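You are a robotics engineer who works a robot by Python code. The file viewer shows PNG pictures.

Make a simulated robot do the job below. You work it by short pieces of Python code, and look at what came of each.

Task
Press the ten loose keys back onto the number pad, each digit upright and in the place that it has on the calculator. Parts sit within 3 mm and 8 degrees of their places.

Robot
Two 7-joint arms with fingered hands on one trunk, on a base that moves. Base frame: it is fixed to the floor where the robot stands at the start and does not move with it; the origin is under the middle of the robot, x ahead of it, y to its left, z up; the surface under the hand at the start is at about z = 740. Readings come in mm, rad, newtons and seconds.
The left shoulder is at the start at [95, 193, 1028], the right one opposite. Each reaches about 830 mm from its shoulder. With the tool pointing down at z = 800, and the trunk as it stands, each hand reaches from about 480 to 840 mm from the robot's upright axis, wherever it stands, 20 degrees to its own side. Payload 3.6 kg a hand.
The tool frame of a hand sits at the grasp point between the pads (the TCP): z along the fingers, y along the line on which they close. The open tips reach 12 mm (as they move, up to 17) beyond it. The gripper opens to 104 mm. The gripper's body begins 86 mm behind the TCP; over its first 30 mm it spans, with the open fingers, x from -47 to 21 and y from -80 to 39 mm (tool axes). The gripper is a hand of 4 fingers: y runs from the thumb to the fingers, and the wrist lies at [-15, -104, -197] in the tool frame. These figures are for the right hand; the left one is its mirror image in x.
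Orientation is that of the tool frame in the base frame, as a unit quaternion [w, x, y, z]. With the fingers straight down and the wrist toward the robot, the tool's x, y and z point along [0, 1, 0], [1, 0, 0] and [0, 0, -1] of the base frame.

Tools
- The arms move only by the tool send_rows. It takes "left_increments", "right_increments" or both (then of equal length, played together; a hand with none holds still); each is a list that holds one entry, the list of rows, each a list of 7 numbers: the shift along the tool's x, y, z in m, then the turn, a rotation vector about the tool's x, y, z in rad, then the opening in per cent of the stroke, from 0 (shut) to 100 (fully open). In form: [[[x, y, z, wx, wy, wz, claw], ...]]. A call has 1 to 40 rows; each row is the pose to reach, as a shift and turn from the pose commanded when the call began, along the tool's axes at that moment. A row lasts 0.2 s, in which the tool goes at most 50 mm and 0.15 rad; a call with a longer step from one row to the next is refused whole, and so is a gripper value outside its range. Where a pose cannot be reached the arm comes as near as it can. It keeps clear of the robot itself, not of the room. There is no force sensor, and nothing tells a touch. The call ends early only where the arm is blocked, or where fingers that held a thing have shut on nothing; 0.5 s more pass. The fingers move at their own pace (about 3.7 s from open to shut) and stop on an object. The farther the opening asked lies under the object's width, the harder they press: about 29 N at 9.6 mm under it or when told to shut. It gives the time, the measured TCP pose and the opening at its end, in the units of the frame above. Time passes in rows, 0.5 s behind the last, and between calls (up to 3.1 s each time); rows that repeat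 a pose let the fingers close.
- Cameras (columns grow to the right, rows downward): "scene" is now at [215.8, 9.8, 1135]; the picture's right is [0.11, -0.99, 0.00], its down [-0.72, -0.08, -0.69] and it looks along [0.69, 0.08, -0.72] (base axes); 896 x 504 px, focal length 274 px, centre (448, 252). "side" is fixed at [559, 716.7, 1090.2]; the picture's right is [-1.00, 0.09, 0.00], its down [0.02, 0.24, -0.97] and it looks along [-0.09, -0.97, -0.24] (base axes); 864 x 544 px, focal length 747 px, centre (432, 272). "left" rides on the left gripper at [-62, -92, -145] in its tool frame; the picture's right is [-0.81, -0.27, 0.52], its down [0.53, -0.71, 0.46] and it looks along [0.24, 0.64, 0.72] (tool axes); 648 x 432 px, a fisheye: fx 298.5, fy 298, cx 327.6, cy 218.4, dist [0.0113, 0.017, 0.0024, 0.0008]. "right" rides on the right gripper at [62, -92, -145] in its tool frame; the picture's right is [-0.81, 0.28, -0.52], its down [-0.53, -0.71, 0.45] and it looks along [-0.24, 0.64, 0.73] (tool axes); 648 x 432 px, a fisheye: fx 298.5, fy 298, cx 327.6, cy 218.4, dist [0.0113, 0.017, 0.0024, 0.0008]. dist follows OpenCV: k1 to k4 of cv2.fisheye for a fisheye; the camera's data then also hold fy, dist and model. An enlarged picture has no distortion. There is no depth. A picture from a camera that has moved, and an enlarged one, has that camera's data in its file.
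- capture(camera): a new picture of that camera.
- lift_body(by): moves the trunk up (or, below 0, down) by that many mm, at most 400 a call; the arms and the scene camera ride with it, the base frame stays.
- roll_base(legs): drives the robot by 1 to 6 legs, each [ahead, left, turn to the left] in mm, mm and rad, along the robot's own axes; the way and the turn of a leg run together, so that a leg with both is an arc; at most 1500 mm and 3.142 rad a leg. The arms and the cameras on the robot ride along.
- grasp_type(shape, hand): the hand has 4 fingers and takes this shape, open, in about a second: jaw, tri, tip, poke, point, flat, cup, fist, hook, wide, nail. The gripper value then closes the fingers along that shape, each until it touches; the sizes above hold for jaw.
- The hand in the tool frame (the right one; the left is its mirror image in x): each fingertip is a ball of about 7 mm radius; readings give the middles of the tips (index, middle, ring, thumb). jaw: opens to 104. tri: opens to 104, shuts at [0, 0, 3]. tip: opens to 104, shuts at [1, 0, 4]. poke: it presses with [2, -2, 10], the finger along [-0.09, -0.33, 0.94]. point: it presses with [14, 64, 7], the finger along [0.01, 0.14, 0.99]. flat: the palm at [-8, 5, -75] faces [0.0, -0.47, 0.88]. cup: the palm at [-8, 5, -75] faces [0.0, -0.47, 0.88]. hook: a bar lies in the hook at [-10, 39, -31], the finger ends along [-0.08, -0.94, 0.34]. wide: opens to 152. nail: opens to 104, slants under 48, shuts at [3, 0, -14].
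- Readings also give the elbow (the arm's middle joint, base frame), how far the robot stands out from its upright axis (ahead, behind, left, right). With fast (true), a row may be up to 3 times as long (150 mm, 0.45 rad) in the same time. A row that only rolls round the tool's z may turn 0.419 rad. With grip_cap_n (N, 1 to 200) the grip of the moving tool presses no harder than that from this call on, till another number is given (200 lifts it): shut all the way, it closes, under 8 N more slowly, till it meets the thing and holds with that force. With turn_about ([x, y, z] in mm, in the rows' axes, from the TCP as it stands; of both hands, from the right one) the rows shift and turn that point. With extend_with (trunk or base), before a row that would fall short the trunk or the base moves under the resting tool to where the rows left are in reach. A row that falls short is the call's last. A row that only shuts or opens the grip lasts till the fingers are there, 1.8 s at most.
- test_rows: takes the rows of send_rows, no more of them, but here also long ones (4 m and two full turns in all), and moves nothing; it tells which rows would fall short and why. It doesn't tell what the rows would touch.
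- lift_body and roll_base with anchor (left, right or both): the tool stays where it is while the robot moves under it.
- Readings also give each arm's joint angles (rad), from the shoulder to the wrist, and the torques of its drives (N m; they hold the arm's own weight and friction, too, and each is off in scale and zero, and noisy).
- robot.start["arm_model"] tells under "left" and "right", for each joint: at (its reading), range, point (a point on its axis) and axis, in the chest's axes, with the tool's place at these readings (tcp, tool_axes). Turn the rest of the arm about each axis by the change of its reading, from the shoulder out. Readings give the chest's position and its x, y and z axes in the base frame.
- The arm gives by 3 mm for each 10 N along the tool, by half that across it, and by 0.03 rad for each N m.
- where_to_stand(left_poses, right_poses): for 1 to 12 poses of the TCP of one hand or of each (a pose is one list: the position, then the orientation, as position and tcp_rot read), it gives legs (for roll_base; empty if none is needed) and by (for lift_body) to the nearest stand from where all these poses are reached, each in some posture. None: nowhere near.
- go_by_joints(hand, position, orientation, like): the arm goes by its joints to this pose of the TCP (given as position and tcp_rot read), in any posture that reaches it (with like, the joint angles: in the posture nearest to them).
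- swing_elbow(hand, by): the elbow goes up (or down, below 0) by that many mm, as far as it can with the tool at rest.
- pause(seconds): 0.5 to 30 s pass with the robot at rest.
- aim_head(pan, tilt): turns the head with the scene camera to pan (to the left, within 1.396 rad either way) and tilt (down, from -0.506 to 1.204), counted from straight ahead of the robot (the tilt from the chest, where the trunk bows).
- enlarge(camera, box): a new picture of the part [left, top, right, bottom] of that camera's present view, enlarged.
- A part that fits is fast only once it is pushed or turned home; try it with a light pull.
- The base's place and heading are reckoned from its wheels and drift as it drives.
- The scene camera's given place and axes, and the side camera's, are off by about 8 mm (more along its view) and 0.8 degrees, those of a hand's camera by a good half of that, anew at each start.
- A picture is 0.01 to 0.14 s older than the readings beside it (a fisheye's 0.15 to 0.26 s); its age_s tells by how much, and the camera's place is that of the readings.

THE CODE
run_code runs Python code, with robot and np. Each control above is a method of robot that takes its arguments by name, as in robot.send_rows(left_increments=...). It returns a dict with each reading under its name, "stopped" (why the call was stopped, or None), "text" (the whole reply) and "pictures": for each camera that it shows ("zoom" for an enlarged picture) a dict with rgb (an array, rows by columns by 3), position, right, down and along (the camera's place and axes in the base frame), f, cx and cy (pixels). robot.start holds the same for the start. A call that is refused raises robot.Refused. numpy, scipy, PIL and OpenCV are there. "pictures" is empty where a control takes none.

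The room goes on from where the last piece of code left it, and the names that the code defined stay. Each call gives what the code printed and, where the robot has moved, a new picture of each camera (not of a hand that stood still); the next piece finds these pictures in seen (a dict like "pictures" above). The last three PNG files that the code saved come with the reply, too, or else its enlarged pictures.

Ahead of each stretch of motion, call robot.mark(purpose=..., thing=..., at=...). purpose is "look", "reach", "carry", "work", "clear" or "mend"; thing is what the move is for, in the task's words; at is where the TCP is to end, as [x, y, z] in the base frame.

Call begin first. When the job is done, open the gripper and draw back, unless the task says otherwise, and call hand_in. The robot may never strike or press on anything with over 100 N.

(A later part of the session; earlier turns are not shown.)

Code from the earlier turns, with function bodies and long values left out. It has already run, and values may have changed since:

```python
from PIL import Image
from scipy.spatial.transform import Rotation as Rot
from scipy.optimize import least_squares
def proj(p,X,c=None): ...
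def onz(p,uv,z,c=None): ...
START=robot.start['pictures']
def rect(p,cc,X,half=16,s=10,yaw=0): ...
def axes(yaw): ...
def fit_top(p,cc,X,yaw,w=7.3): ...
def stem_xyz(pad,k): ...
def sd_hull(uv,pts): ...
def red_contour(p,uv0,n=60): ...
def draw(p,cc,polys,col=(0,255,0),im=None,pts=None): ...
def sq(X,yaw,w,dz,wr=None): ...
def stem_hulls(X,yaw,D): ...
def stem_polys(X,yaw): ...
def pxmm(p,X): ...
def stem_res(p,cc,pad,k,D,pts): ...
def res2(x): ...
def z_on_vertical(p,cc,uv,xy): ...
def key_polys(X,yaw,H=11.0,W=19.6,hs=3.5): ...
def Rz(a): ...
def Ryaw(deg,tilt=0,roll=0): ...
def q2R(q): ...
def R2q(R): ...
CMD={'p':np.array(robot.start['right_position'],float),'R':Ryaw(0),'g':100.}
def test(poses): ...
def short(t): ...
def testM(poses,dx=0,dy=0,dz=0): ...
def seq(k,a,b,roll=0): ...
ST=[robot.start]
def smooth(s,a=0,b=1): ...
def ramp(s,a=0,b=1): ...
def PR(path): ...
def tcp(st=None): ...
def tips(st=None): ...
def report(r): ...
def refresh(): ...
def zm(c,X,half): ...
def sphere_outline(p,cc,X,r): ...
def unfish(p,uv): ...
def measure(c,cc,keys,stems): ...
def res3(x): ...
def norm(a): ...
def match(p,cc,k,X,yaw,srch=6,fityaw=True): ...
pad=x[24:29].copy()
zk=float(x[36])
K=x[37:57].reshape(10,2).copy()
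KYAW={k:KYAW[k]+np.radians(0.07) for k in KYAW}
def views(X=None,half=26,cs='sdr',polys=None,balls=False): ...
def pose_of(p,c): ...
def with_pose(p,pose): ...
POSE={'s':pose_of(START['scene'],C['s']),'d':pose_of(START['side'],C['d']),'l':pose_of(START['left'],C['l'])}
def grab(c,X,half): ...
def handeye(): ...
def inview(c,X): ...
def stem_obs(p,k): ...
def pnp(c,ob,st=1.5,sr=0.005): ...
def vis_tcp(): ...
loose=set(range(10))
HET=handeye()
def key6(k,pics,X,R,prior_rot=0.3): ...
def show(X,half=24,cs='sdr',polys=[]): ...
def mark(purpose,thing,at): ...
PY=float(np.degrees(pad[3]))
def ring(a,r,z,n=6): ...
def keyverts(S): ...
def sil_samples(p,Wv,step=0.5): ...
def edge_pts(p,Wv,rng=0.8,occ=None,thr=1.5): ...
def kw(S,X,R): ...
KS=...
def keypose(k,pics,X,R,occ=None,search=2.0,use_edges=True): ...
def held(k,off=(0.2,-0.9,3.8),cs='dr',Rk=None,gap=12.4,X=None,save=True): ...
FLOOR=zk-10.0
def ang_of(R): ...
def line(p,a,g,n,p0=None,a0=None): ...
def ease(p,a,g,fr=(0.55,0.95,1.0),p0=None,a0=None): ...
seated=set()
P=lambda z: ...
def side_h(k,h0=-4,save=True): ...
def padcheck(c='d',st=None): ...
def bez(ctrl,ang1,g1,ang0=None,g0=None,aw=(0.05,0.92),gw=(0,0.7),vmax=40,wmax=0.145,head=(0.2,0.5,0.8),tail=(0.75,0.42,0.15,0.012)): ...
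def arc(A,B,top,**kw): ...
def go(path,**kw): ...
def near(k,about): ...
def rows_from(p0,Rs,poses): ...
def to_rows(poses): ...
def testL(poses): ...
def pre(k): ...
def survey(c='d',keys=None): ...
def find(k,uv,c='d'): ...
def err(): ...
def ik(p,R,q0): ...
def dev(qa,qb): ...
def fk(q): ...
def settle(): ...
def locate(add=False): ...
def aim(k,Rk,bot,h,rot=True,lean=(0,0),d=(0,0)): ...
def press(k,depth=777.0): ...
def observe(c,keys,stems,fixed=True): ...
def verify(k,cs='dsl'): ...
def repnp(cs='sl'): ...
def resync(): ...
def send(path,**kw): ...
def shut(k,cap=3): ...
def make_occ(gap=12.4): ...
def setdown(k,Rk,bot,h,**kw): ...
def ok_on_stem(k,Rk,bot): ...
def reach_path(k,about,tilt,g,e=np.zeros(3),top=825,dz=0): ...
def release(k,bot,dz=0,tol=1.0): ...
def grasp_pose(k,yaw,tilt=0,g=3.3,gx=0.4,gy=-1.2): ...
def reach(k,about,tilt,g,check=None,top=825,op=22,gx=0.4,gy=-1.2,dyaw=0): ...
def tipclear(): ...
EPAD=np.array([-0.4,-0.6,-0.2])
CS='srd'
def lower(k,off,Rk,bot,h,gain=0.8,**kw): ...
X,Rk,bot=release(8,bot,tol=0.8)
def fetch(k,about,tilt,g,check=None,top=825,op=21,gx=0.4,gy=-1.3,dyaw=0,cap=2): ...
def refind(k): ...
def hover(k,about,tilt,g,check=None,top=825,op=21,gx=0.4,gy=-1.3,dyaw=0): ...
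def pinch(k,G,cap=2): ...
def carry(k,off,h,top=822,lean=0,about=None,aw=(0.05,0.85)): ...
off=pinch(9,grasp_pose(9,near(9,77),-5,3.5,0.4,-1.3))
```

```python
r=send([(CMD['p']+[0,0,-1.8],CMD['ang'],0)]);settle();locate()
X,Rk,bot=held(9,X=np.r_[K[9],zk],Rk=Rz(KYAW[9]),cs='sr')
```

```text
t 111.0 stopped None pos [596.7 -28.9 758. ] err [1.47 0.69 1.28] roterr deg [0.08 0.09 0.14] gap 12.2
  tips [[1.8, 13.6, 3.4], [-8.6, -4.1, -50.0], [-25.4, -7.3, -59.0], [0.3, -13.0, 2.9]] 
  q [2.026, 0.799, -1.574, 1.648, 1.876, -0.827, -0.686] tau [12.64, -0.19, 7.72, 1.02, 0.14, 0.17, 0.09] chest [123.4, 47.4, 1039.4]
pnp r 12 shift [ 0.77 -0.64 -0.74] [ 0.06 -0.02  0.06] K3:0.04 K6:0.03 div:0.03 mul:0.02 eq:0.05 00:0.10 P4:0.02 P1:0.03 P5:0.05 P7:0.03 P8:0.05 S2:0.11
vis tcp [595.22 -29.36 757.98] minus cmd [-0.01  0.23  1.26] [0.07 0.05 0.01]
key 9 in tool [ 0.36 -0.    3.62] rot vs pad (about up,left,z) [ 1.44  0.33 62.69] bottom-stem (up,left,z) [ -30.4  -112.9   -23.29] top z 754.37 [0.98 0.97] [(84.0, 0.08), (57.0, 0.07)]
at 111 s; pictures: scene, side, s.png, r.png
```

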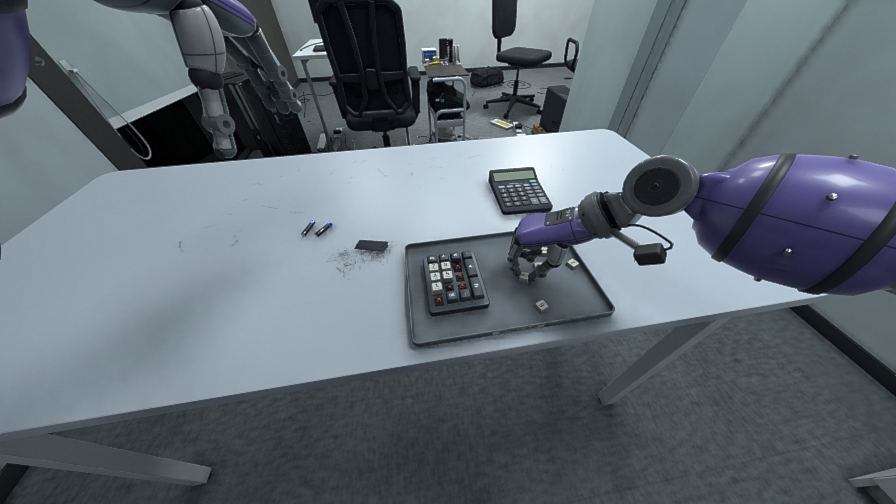

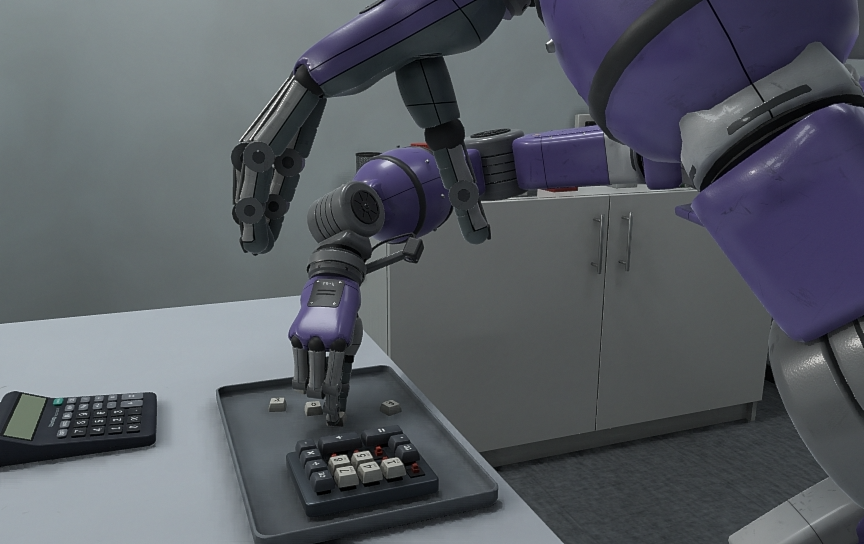

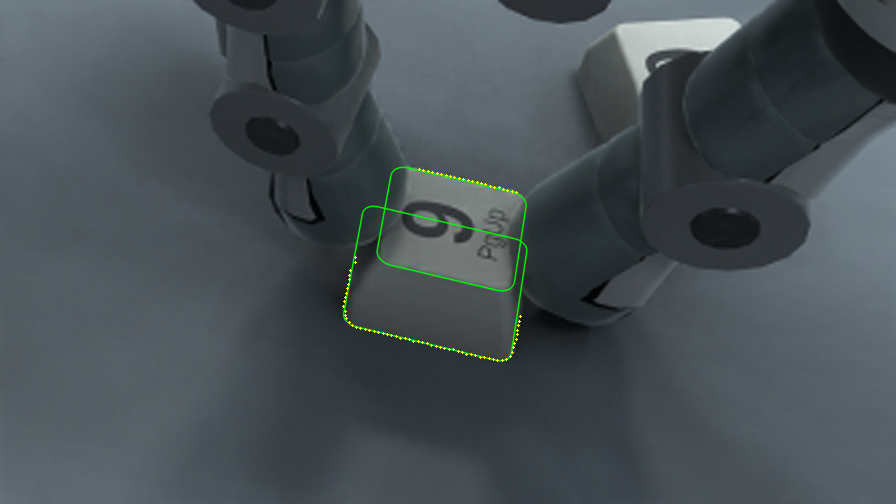

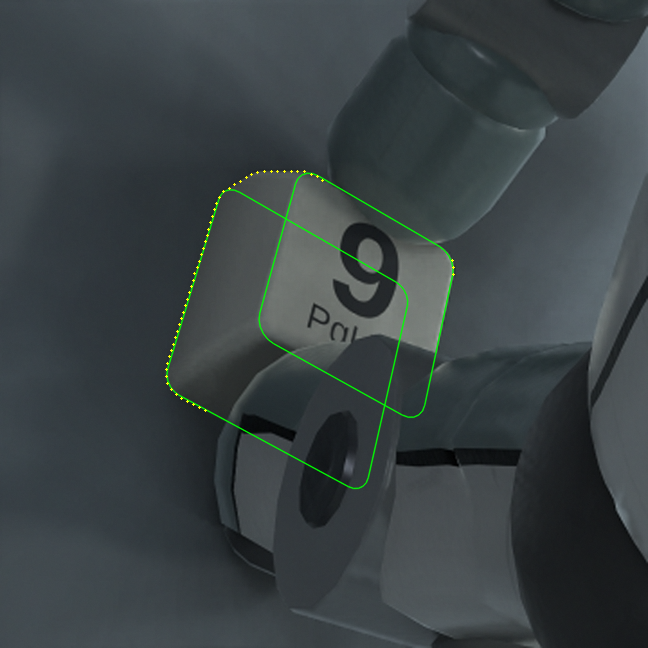

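```python
KYAW[9]=np.arctan2(Rk[1,0],Rk[0,0]);off=np.array([0.36,-0.1,4.0])
EPAD=np.array([0.35,0.9,-0.3]);CS='dr'
X,Rk,bot=carry(9,off,4.8,lean=4)
```

```text
t 114.0 stopped stopped in row 12 (right hand): the held thing left the tool; the commanded pose is now the measured one pos [591.4  64.3 811.6] err [  0.65 -22.19  24.89] roterr deg [-0.04  0.25  6.42] gap 0.0
  tips [[0.6, 5.2, 5.4], [-7.7, -4.4, -47.1], [-24.4, -6.9, -56.4], [-0.2, -5.7, 2.9]] 
  q [2.168, 0.541, -1.648, 2.033, 0.733, -1.21, 1.307] tau [13.47, -0.4, 8.72, 0.43, -0.72, -0.04, 0.19] chest [123.7, 47.7, 1039.5]
Traceback (most recent call last):
  File "code68", line 4, in <module>
    X,Rk,bot=carry(9,off,4.8,lean=4)
             ~~~~~^^^^^^^^^^^^^^^^^^
  File "code66", line 30, in carry
    r=go(path);settle();locate()
  File "code35", line 24, in go
    return send(path,**kw)
  File "code53", line 8, in send
    if r['stopped']: raise RuntimeError('stopped: resync')
                     ^^^^^^^^^^^^^^^^^^^^^^^^^^^^^^^^^^^^^
RuntimeError: stopped: resync
at 114 s; pictures: scene, right, side
```

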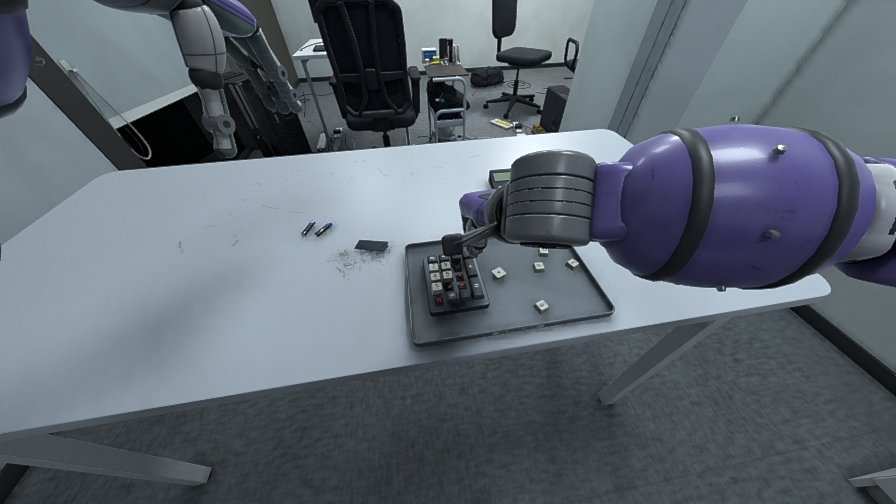

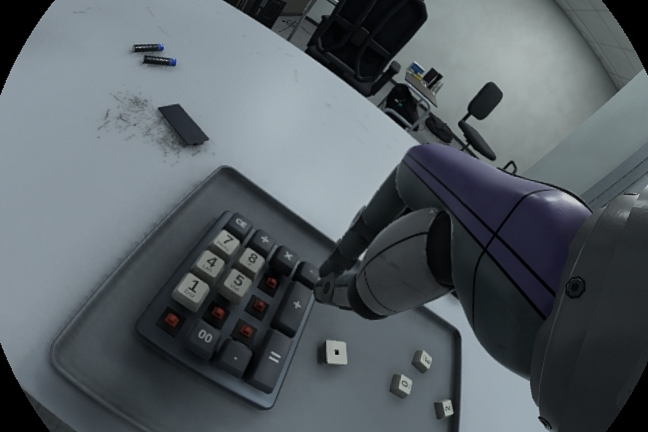

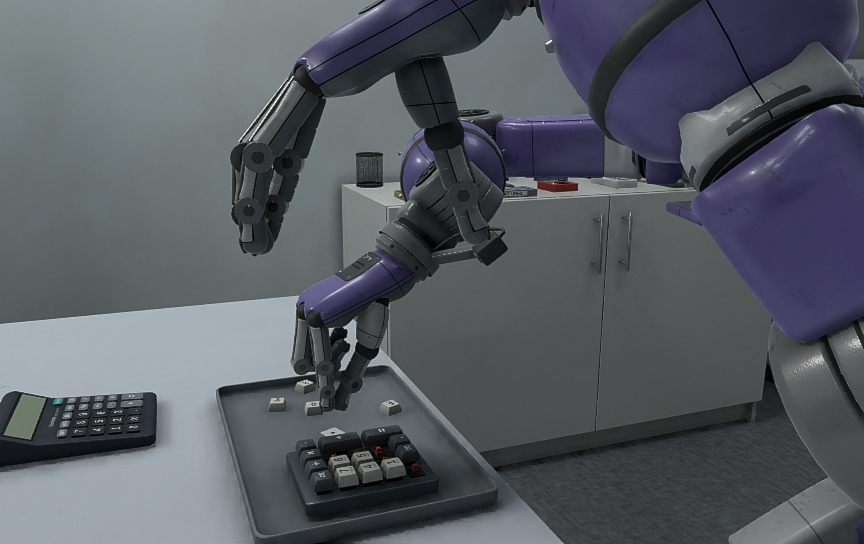

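```python
resync();repnp()
X9=onz(with_pose(START['scene'],POSE['s']),(499,271),FLOOR+9.7);print(X9)
ims=[];est=[]
for c in 'rsl':
    p=grab(c,X9,24);ims.append(rect(p,None,X9,16,14))
    if c=='r': Image.fromarray(p['rgb']).save('r.png')
Image.fromarray(np.hstack(ims)).save('a.png')
survey('s')
for k in sorted(seated): verify(k,'dslr')
```

```text
pnp r 17 shift [ 0.55 -1.47  0.64] [ 0.01 -0.13 -0.03] K0:0.04 K2:0.00 K3:0.01 CE:0.01 div:0.02 eq:0.07 00:0.08 P4:0.05 P1:0.03 P5:0.01 P7:0.02 P8:0.03 S0:0.11 S2:0.03 S3:0.08 S6:0.07 S9:0.10
vis tcp [592.6   65.31 812.12] minus cmd [1.2  1.01 0.52] [0.04 0.09 0.1 ]
pnp s 11 shift [-0.03 -0.1  -0.15] [-0. -0. -0.] K0:0.01 K2:0.01 K6:0.02 CE:0.05 eq:0.03 00:0.08 S0:0.06 S2:0.02 S3:0.09 S6:0.07 S9:0.06
pnp l 8 shift [-0.11 -0.16  0.22] [-0.01  0.04  0.03] CE:0.03 div:0.03 eq:0.04 00:0.10 S0:0.10 S2:0.06 S3:0.03 S6:0.04
[600.17  14.81 754.09]
s 0 [-0.01  0.01] 0.15 0.994
s 2 [-0.01  0.01] -0.01 0.993
s 3 [-0.15  0.03] 0.59 0.314
s 6 [0.02 0.  ] -0.08 0.997
key 1 off seat (up,left,z) [-0.25  0.08 -0.01] yaw 1.6 ray miss [0.04 0.04 0.06 0.04] [0.97 0.99 0.98 0.98]
key 4 off seat (up,left,z) [ 0.12  0.06 -0.01] yaw 1.5 ray miss [0.01 0.06 0.04 0.04] [0.96 0.96 0.95 0.96]
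key 5 off seat (up,left,z) [-0.01 -0.05 -0.01] yaw -0.9 ray miss [0.02 0.05 0.04 0.02] [0.98 0.99 0.99 0.98]
key 7 off seat (up,left,z) [ 0.08 -0.04 -0.02] yaw -1.9 ray miss [0.04 0.06 0.06 0.02] [0.96 0.97 0.97 0.97]
key 8 off seat (up,left,z) [0.06 0.16 0.01] yaw -0.4 ray miss [0.03 0.05 0.05 0.01] [0.99 0.98 0.99 0.99]
at 115 s; pictures: r.png, a.png
```

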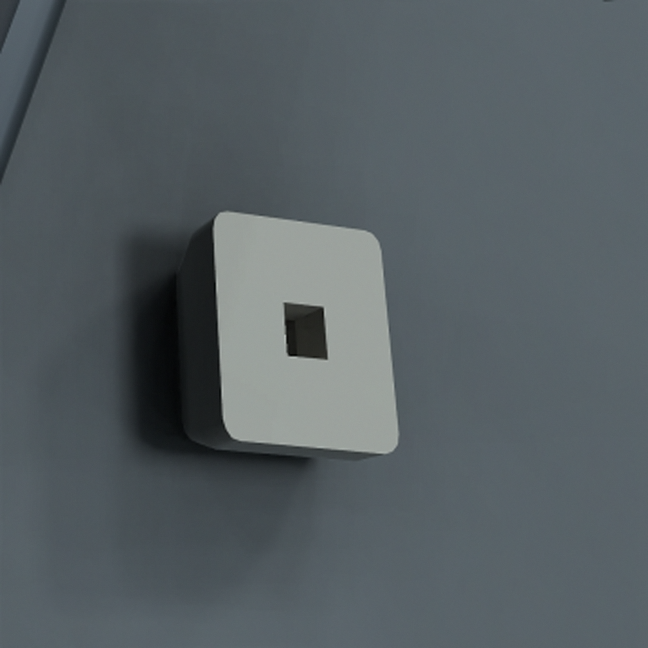

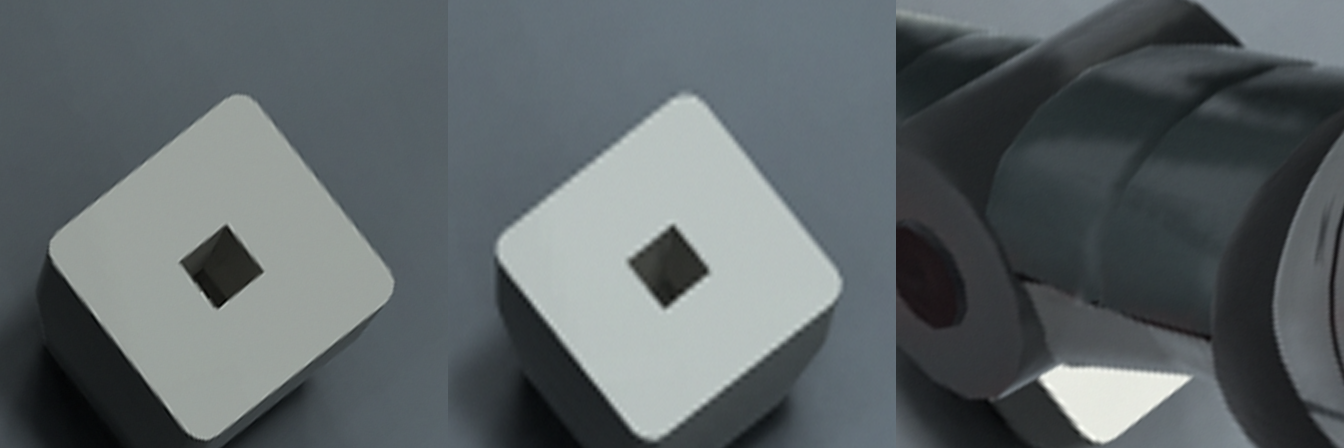

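```python
p=grab('r',X9,24);U9,y9,w=fit_top(p,None,[597.1,14.95,FLOOR+9.7],np.radians(39.1),w=8.95);print(U9,np.degrees(y9),w)
cpt=np.array([0.6,-1.0,3.6])
def at_c(Cw,ang,g): return (np.asarray(Cw,float)-Ryaw(*ang)@cpt,np.array(ang,float),g)
def rollpath(C0,C1,yw,r0,r1,g,bump):
    n=int(np.ceil(abs(r1-r0)/8.2))+2;v=np.ones(n);v[0]=v[-1]=0.35;v[1]=v[-2]=0.75;s=np.cumsum(v)/v.sum()
    return [at_c(C0+(C1-C0)*t+[0,0,bump*np.sqrt(max(0,np.sin(np.pi*min(t,1))))],[yw,0,r0+(r1-r0)*t],g) for t in s]
C9=np.r_[U9[:2],FLOOR+10.4]
for yw in (np.degrees(y9),np.degrees(y9)-90,np.degrees(y9)+90):
    for r0,r1 in ((35,-42),(-42,35)):
        ps=[at_c(C9+[0,0,30],[yw,0,r0],26),at_c(C9,[yw,0,r0],26)]+rollpath(C9,C9,yw,r0,r1,0,4)
        print(round(yw),r0,r1,short(test(PR(ps)))[:160])
    for rl in (35,0,-42):
        p,a,g=at_c(C9,[yw,0,rl],0);q,e=ik(p,Ryaw(*a),np.array([2.1,0.6,-1.6,1.7,1.4,-1.0,0.4-np.radians(yw-39)]));print('  ',rl,q,round(e,1),fk(q)[2][3],fk(q)[2][5])
```

```text
[597.08  14.99 754.09] 38.28925687281165 (np.float64(18.56141176105435), np.float64(18.544080047648485))
38 35 -42 every row is in reach
38 -42 35 every row is in reach
   35 [ 1.98  0.75 -1.61  1.55  2.02 -0.68  0.02] 0.0 [ 382.61 -336.46  971.06] [ 595.19 -149.6   910.37]
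   0 [ 2.05  0.68 -1.61  1.88  1.02 -0.95  0.69] 0.0 [ 398.   -319.42  986.37] [525.55 -61.39 955.66]
   -42 [ 1.92  0.4  -1.65  2.    0.32 -1.62  0.7 ] 0.0 [ 425.92 -240.75  940.03] [439.78  47.26 914.52]
-52 35 -42 every row is in reach
-52 -42 35 every row is in reach
   35 [ 1.9   0.5  -1.65  2.08  0.4  -1.74  2.67] 0.0 [ 413.55 -270.64  938.04] [432.48  16.88 910.37]
   0 [ 2.06  0.24 -1.61  1.64  0.93 -1.93  2.24] 0.0 [ 446.57 -192.25  979.82] [520.7   86.52 955.66]
   -42 [ 2.13 -0.34 -2.08  0.53  1.37 -2.01  1.44] 0.0 [423.24 -16.39 990.13] [629.34 172.28 914.53]
128 35 -42 right hand would fall short: row 1, 2, 3, 4, 5 (row 1: the arm is stretched; short by 10.0 mm and 0.349 rad; another posture of the arm reaches the last pose
128 -42 35 right hand would fall short: row 12, 13, 14 (row 12: the arm is stretched; short by 2.0 mm and 0.14 rad; no clear posture reaches the last pose from here; it do
   35 [ 2.05 -0.15 -1.57  0.19  2.01 -1.99 -1.61] 35.6 [440.55 -70.89 977.98] [717.85  -1.55 932.38]
   0 [ 2.09  0.35 -1.6   1.08  2.15 -1.44 -1.59] 0.0 [ 441.05 -225.64  989.97] [673.46 -56.54 955.67]
   -42 [ 1.98  0.8  -1.61  1.7   2.15 -0.7  -2.  ] 0.0 [ 371.56 -349.99  972.08] [ 564.81 -142.31  914.53]
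at 115 s; pictures: scene, side, 1670_zoom.png
```

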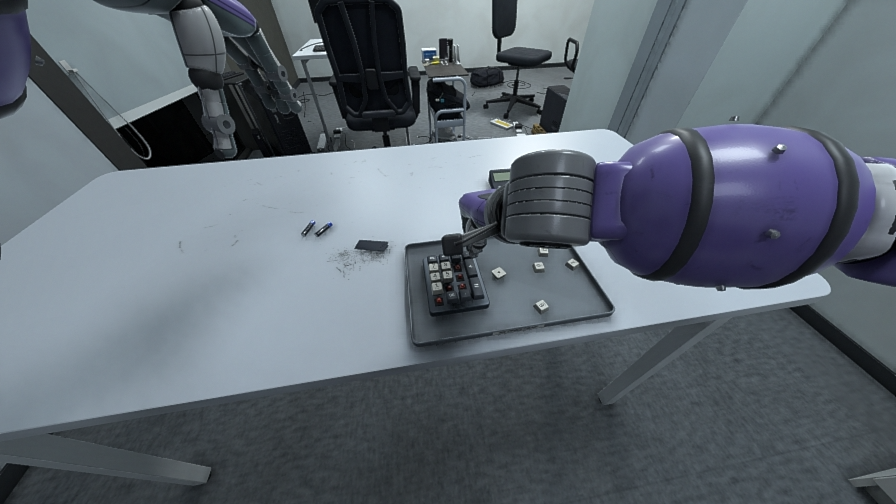

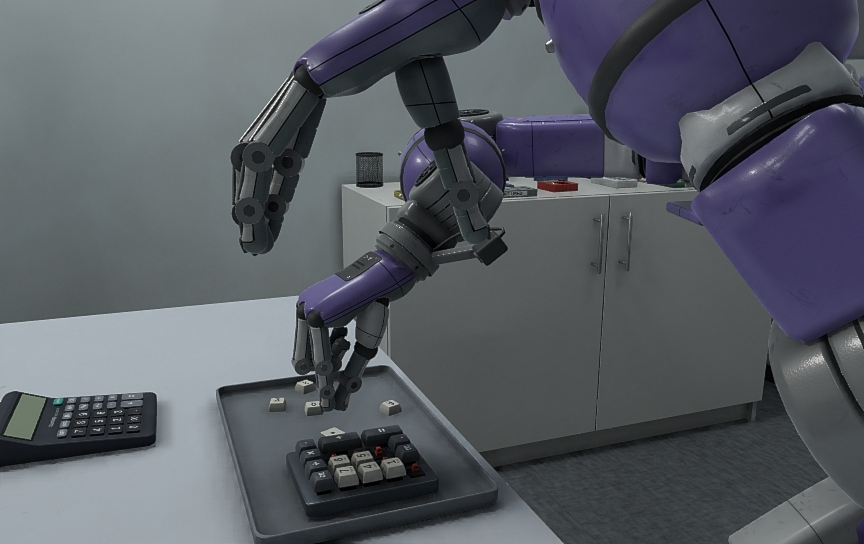

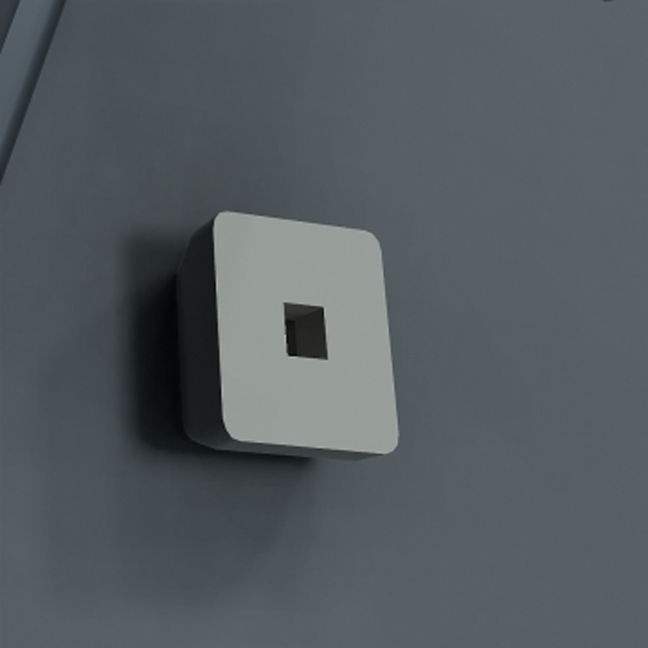

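```python
yw=38.5;mark('mend','key 9',at_c(C9,[yw,0,32],0)[0])
G=at_c(C9,[yw,0,32],0)[0]
r=go(bez([CMD['p'],G+[0,10,55],G+[0,0,35],G+[0,0,14]],[yw,0,32],28,aw=(0,0.85),gw=(0,0.3),vmax=25,tail=(0.75,0.45,0.15)));settle();locate()
r=go(ease(G-err()*[0.8,0.8,0.6],CMD['ang'],28,(0.4,0.85,1)));settle();locate();repnp('s')
p,R=vis_tcp();print('c minus key',p+R@cpt-U9)
V=show(U9+[0,0,8],40)
```

```text
t 117.1 stopped None pos [598.7  13.8 771. ] err [-0.67  0.08 -0.52] roterr deg [ 0.29  0.13 -0.26] gap 29.7
  tips [[0.2, 21.9, 3.9], [-8.5, -2.7, -48.7], [-24.4, -6.9, -56.4], [0.3, -22.8, 3.2]] 
  q [1.969, 0.761, -1.532, 1.606, 1.874, -0.728, 0.133] tau [14.94, 0.9, 8.81, 1.52, 0.21, 0.44, 0.18] chest [123.7, 47.4, 1039.0]
pnp r 16 shift [-0.77  0.19 -0.33] [0.12 0.13 0.25] K0:0.01 K2:0.01 CE:0.02 div:0.01 mul:0.04 eq:0.06 00:0.12 P4:0.04 P1:0.02 P5:0.04 P7:0.04 P8:0.03 S2:0.06 S3:0.02 S6:0.03 S9:0.02
vis tcp [598.9   13.99 771.82] minus cmd [-0.47  0.27  0.3 ] [ 0.14 -0.01 -0.27]
t 118.6 stopped None pos [599.7  13.1 756.3] err [-0.04 -0.4  -1.04] roterr deg [ 0.08 -0.04 -0.22] gap 29.7
  tips [[0.2, 21.9, 3.9], [-8.5, -2.7, -48.7], [-24.4, -6.9, -56.4], [0.3, -22.8, 3.2]] 
  q [1.939, 0.754, -1.531, 1.587, 1.869, -0.714, 0.108] tau [15.18, 0.94, 8.62, 1.68, 0.24, 0.35, 0.17] chest [123.7, 47.4, 1039.0]
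pnp r 15 shift [-0.51  0.47 -0.51] [0.09 0.16 0.23] K0:0.04 CE:0.03 div:0.01 mul:0.03 eq:0.06 00:0.11 P4:0.04 P1:0.04 P5:0.05 P7:0.04 P8:0.03 S2:0.05 S3:0.04 S6:0.02 S9:0.02
vis tcp [599.34  13.22 757.54] minus cmd [-0.4  -0.29  0.2 ] [ 0.09 -0.02 -0.28]
pnp s 11 shift [0.07 0.18 0.56] [-0.02 -0.    0.  ] K2:0.02 K6:0.03 CE:0.04 div:0.03 eq:0.05 00:0.06 S0:0.05 S2:0.03 S3:0.08 S6:0.06 S9:0.08
c minus key [-0.02 -0.49  0.72]
at 119 s; pictures: scene, right, side, s.png, d.png, r.png
```

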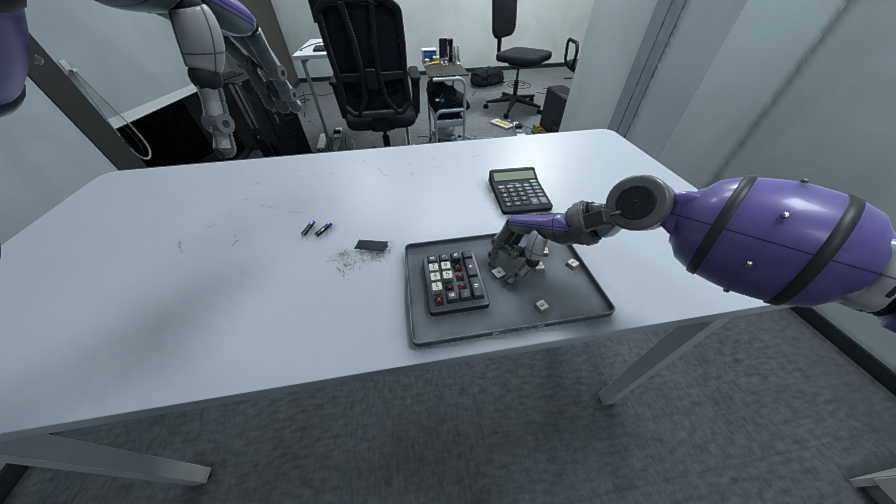

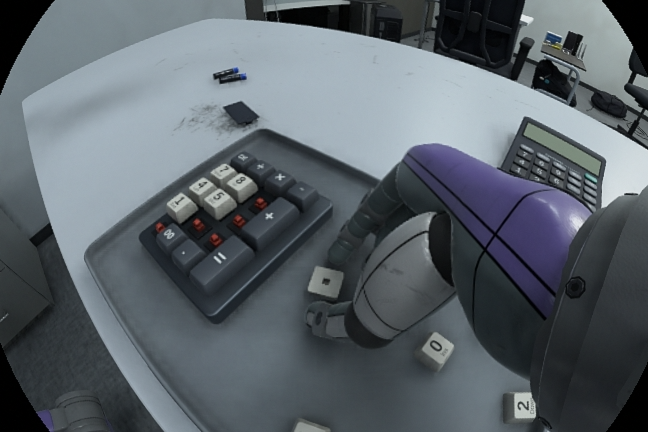

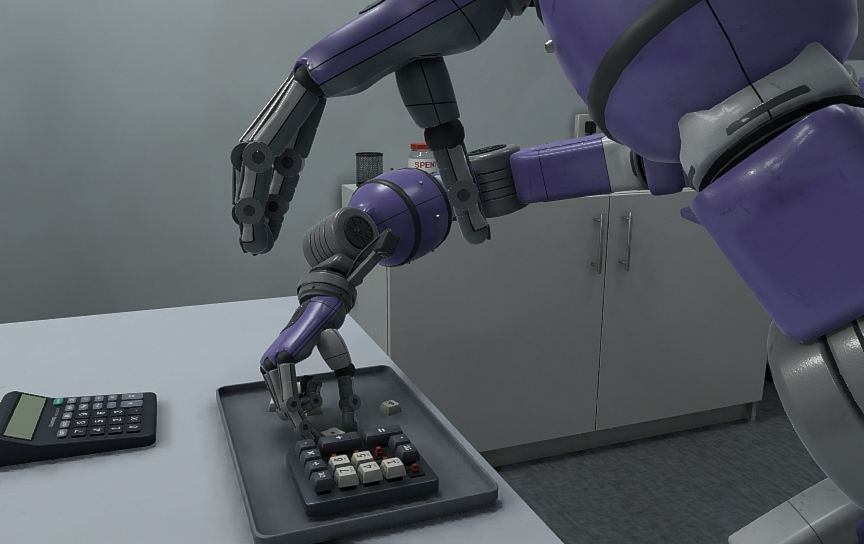

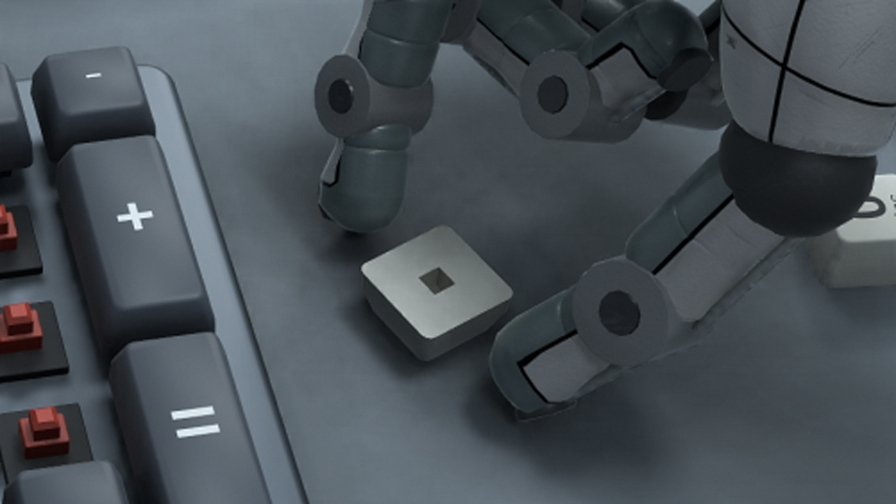

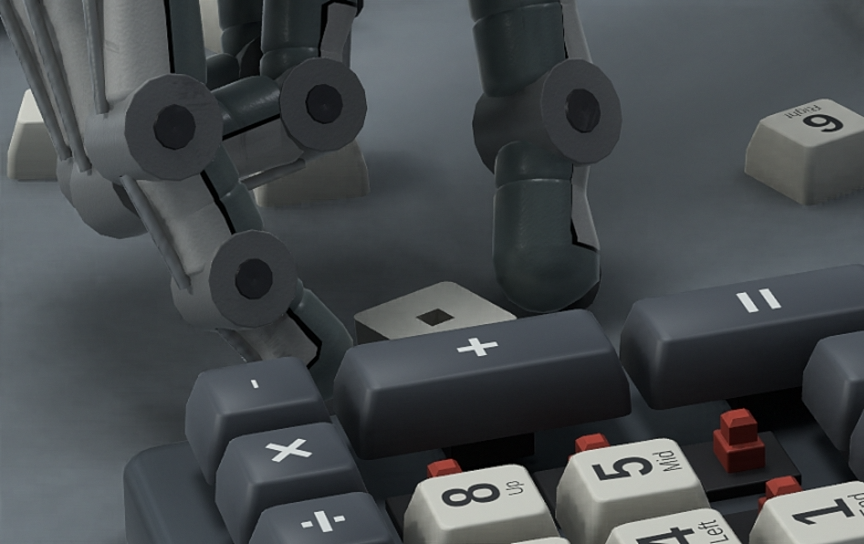

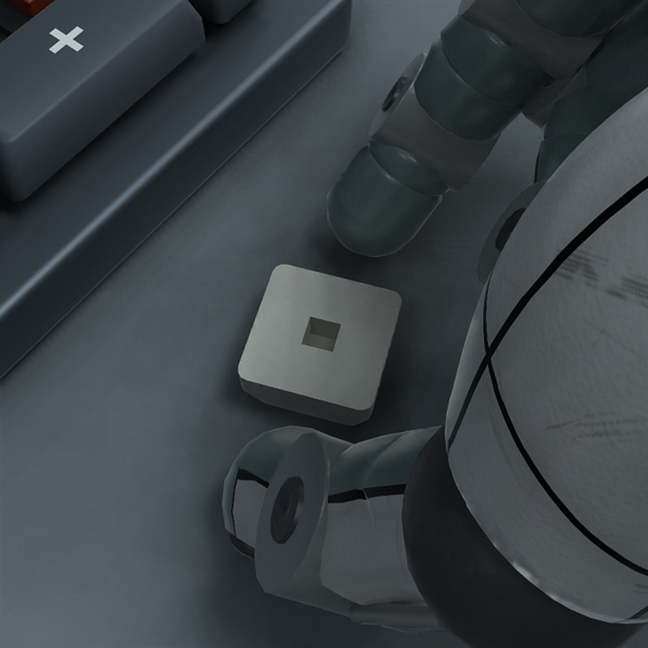

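```python
r=send([(CMD['p'],CMD['ang'],0)],grip_cap_n=4)
C0=CMD['p']+CMD['R']@cpt;C1=np.array([586,-14,FLOOR+14.0])
path=[at_c(C0+[0,0,2],[yw,0,32],0),at_c(C0+[0,0,4.5],[yw,0,32],0)]+rollpath(C0+[0,0,4.5],C1,yw,32,-41,0,2)
r=go(path);settle();locate()
V=show(C1,26,'dlr')
```

```text
t 120.4 stopped None pos [599.6  12.9 756.8] err [-0.14 -0.6  -0.54] roterr deg [ 0.08 -0.04 -0.22] gap 14.4
  tips [[0.8, 12.0, 4.1], [-7.8, -3.8, -50.8], [-25.2, -6.5, -60.4], [0.6, -16.3, 3.5]] 
  q [1.939, 0.756, -1.531, 1.588, 1.869, -0.714, 0.108] tau [14.11, 0.84, 8.37, 1.44, 0.27, 0.47, 0.1] chest [123.6, 47.4, 1039.0]
t 123.5 stopped None pos [585.  -10.6 764.8] err [-0.59  1.28  3.3 ] roterr deg [ 0.03 -0.47  0.1 ] gap 6.9
  tips [[2.2, 4.6, 3.4], [-8.7, -3.4, -54.8], [-25.4, -5.5, -61.5], [-0.4, -9.7, 2.3]] 
  q [2.224, 0.447, -1.96, 2.114, 0.463, -1.503, 0.974] tau [12.11, -0.3, 5.77, 0.64, -0.02, -0.56, 0.11] chest [123.4, 47.4, 1039.5]
pnp r 4 shift [ 0.46 -0.53 -0.84] [0.03 0.55 0.18] K6:0.03 eq:0.07 00:0.08 S0:0.08
vis tcp [585.68 -11.27 763.71] minus cmd [0.08 0.61 2.21] [ 0.1  -0.57 -0.04]
at 124 s; pictures: scene, right, side, d.png, l.png, r.png
```

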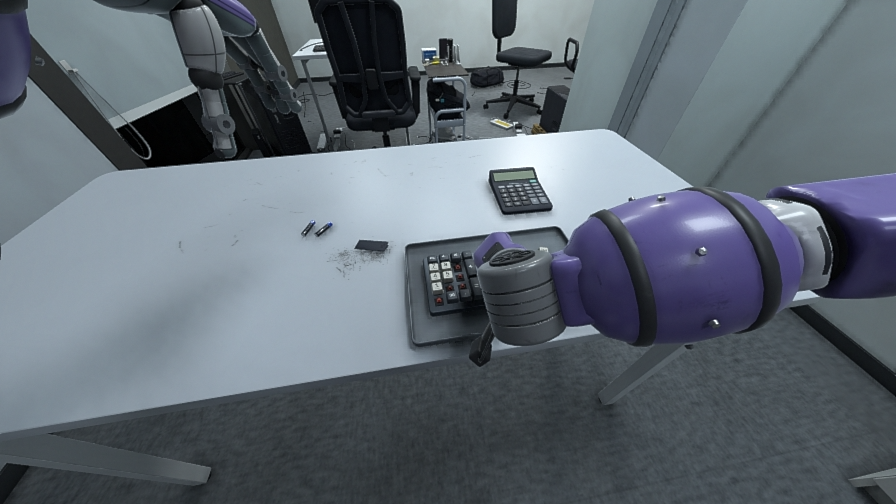

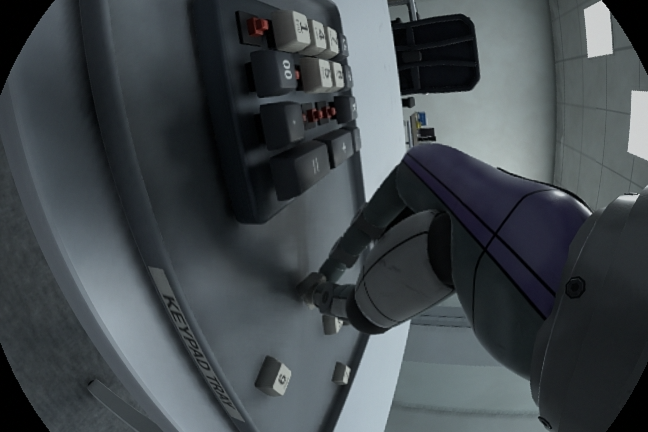

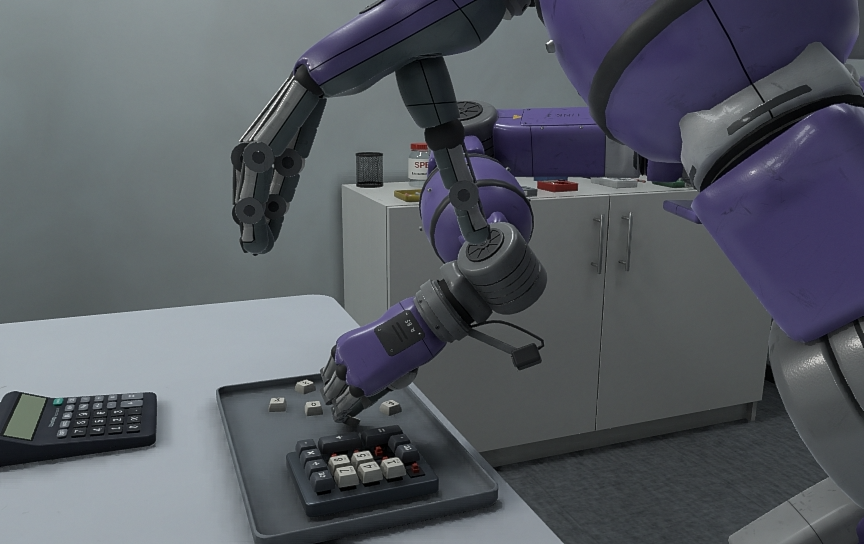

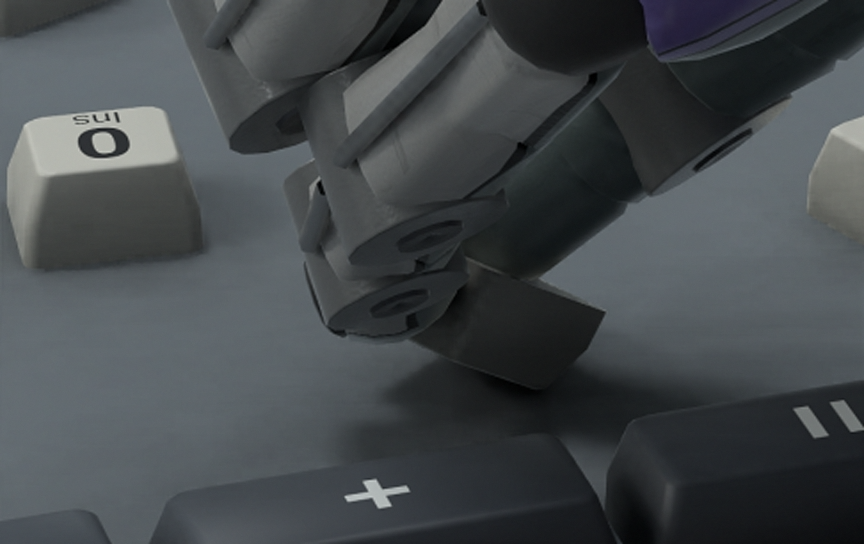

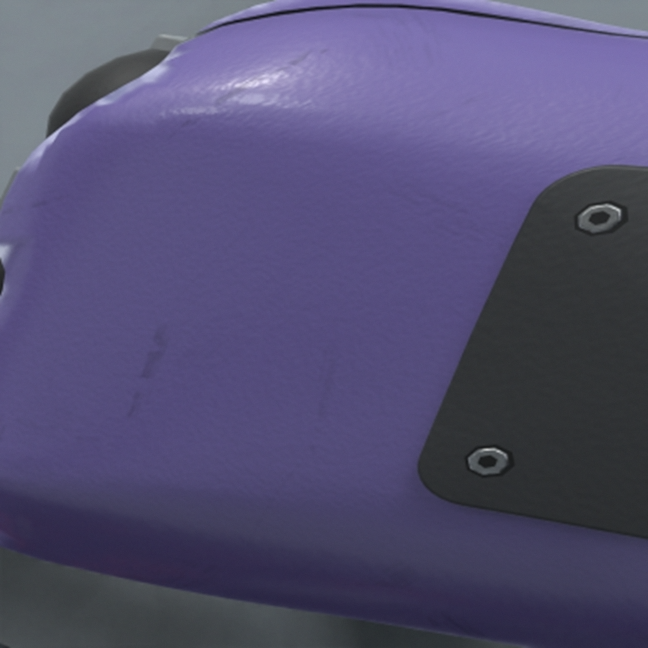

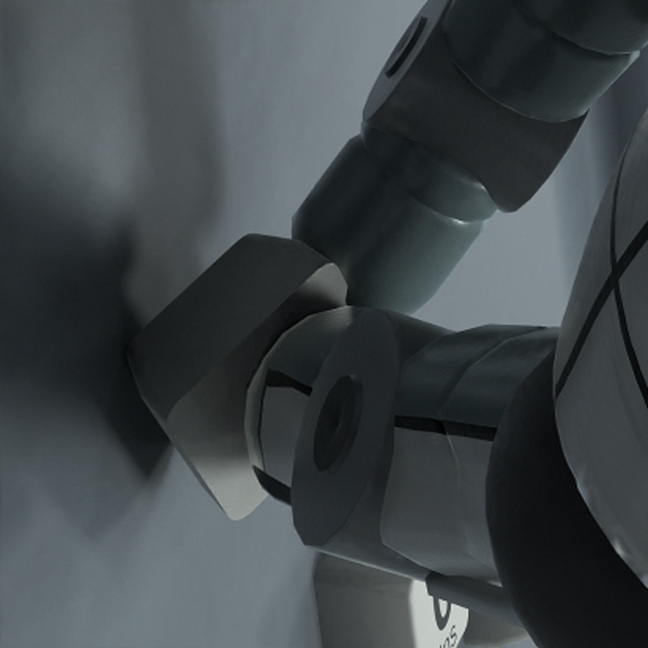

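```python
def corner(a,b,lvl):
    h={'top':(7.1,-0.55),'skirt':(8.67,-6.45),'bot':(8.67,-9.92)}[lvl];return np.array([a*h[0],b*h[0],h[1]])
corr=[('r',(1,1,'bot'),(169,415)),('r',(1,-1,'bot'),(331,263)),('r',(-1,1,'bot'),(234,520)),('r',(1,1,'top'),(128,352)),('r',(1,-1,'top'),(250,233)),('d',(1,1,'bot'),(605,313)),('d',(1,1,'top'),(542,390)),('d',(1,1,'skirt'),(585,352))]
best=None
for sg in (1,-1):
    for R1 in Rot.random(12,random_state=1):
        f=lambda z:np.concatenate([proj(V[c],z[:3]+Rot.from_rotvec(z[3:]).apply(corner(v[0],sg*v[1],v[2])))-uv for c,v,uv in corr])
        so=least_squares(f,np.r_[C1,R1.as_rotvec()])
        if best is None or so.cost<best.cost: best=so
Xk=best.x[:3];Rk=Rot.from_rotvec(best.x[3:]).as_matrix();print(best.fun,Xk,Rk)
Wv=kw(KS,Xk,Rk);p,R=vis_tcp();com=Xk-5.45*Rk[:,2]
print('low',Wv[Wv[:,2].argmin()],FLOOR,'com',com,'up in tool',R.T@Rk[:,2],'com in tool',R.T@(com-p),'theta',np.degrees(np.arccos(-Rk[2,2])))
for i in (0,3): print('tip in key frame',Rk.T@(p+R@np.array(ST[-1]['right_fingertips'][i])-Xk))
for c in 'dr': Image.fromarray(draw(V[c],None,[Wv[24:48],Wv[72:]])).save(c+'.png')
report(ST[-1])
```

```text
[-1.03 -1.06 -2.33  2.9   2.84  2.76 -4.97 -5.29  0.84 -1.09 -3.56 -0.61 -0.56  1.78  1.84 -6.86] [584.98 -16.44 748.06] [[-0.62  0.66  0.43]
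 [ 0.79  0.52  0.33]
 [-0.01  0.54 -0.84]]
low [576.81 -15.7  744.5 ] 744.3856057479122 com [582.65 -18.22 752.65] up in tool [0.55 0.53 0.64] com in tool [ 4.58 -6.79 10.61] theta 32.56390321180567
tip in key frame [ 2.97 13.37 -5.36]
tip in key frame [  1.65   2.59 -15.09]
t 124.0 stopped None pos [585.2 -10.6 764.8] err [-0.39  1.28  3.3 ] roterr deg [-0.08 -0.46  0.02] gap 6.9
  tips [[2.2, 4.6, 3.4], [-8.7, -3.4, -54.8], [-25.4, -5.5, -61.5], [-0.4, -9.7, 2.3]] 
  q [2.224, 0.447, -1.96, 2.112, 0.463, -1.503, 0.974] tau [11.95, -0.34, 5.89, 0.81, -0.14, -0.49, 0.19] chest [123.4, 47.5, 1039.4]
at 124 s; pictures: d.png, r.png
```

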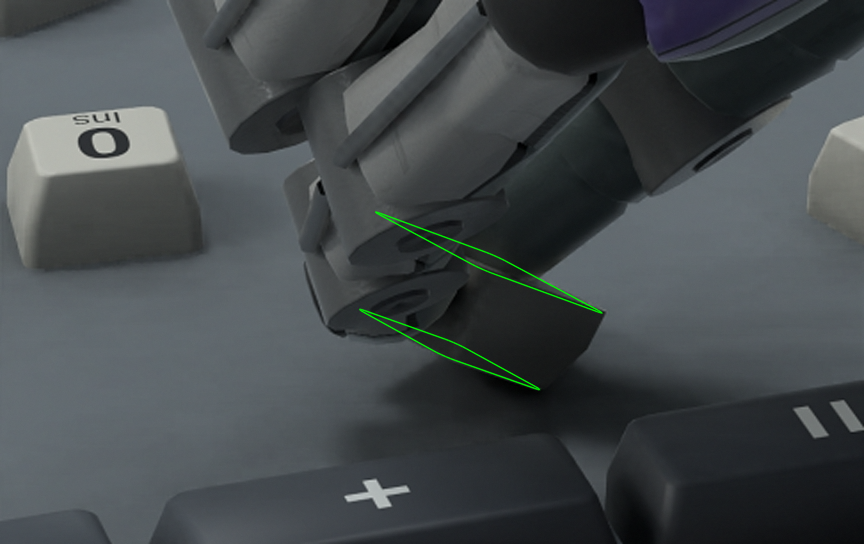

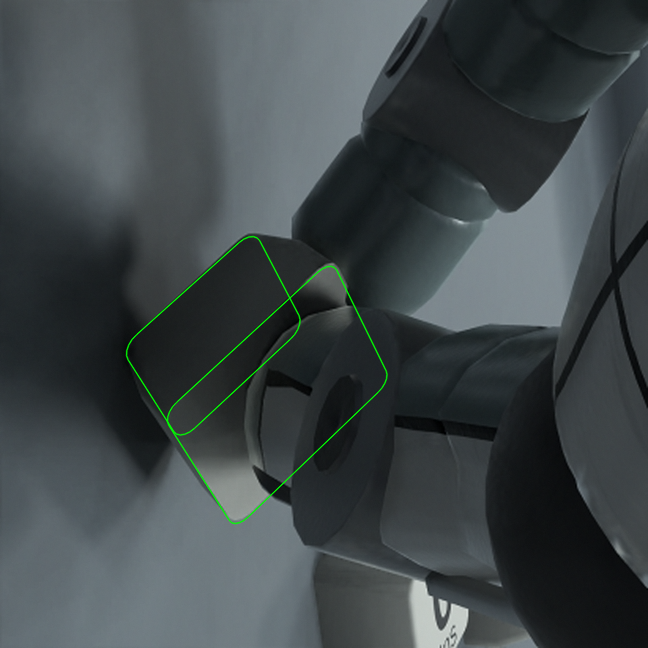

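```python
Pv=Xk+Rk@np.array([0,-7.1,-0.3]);ax=Rk[:,0].copy();ax[2]=0;ax/=np.linalg.norm(ax)
if (Rot.from_rotvec(ax*0.1).apply(Rk[:,2]))[2]<Rk[2,2]: ax=-ax
print(Pv,ax)
def about(Pv,ax,degs,dz,g=0):
    out=[]
    for d,z in zip(degs,dz):
        Q=Rot.from_rotvec(ax*np.radians(d)).as_matrix();e=err()
        out.append((Pv+Q@(CMD['p']+e-Pv)-e+[0,0,z],ang_of(Q@CMD['R']),g))
    return out
ps=about(Pv,ax,np.arange(3,40,3),np.zeros(13));print(test(PR(ps)))
for p,a,g in ps[3::2]:
    R=Ryaw(*a);q,e=ik(p,R,np.array(ST[-1]['right_joint angles']));print(a,'cam',p+R@HET[0],'wrist',fk(q)[2][5],'elbow',fk(q)[2][3],q,round(e,1))
```

```text
[580.16 -20.26 744.49] [ 0.62 -0.79 -0.  ]
every row is in reach
right fingertips at the last pose, as now bent (base frame): [[579.0, -17.0, 764.0], [530.0, -17.0, 798.0], [525.0, -31.0, 808.0], [569.0, -26.0, 756.0]]
[ 38.51 -12.   -41.07] cam [416.37  35.18 808.89] wrist [402.87  -6.08 896.54] elbow [ 423.21 -277.04  996.34] [ 2.14  0.52 -1.99  2.2   0.17 -1.54  1.11] 0.0
[ 38.52 -18.   -41.11] cam [411.31  31.19 798.69] wrist [390.75 -15.61 882.09] elbow [ 416.97 -285.95  982.18] [ 2.09  0.55 -2.    2.23  0.02 -1.56  1.17] 0.0
[ 38.53 -24.   -41.15] cam [407.1   27.89 787.88] wrist [379.89 -24.15 866.11] elbow [ 410.02 -293.68  967.26] [ 2.03  0.58 -2.02  2.25 -0.14 -1.59  1.22] 0.0
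[ 38.55 -30.   -41.19] cam [403.81  25.3  776.56] wrist [370.4  -31.61 848.76] elbow [ 402.56 -300.05  952.17] [ 1.98  0.6  -2.03  2.25 -0.3  -1.6   1.28] 0.0
[ 38.58 -36.   -41.24] cam [401.47  23.46 764.87] wrist [362.39 -37.91 830.26] elbow [ 394.96 -304.82  937.41] [ 1.92  0.62 -2.05  2.24 -0.46 -1.62  1.34] 0.0
at 124 s; pictures: scene, side
```

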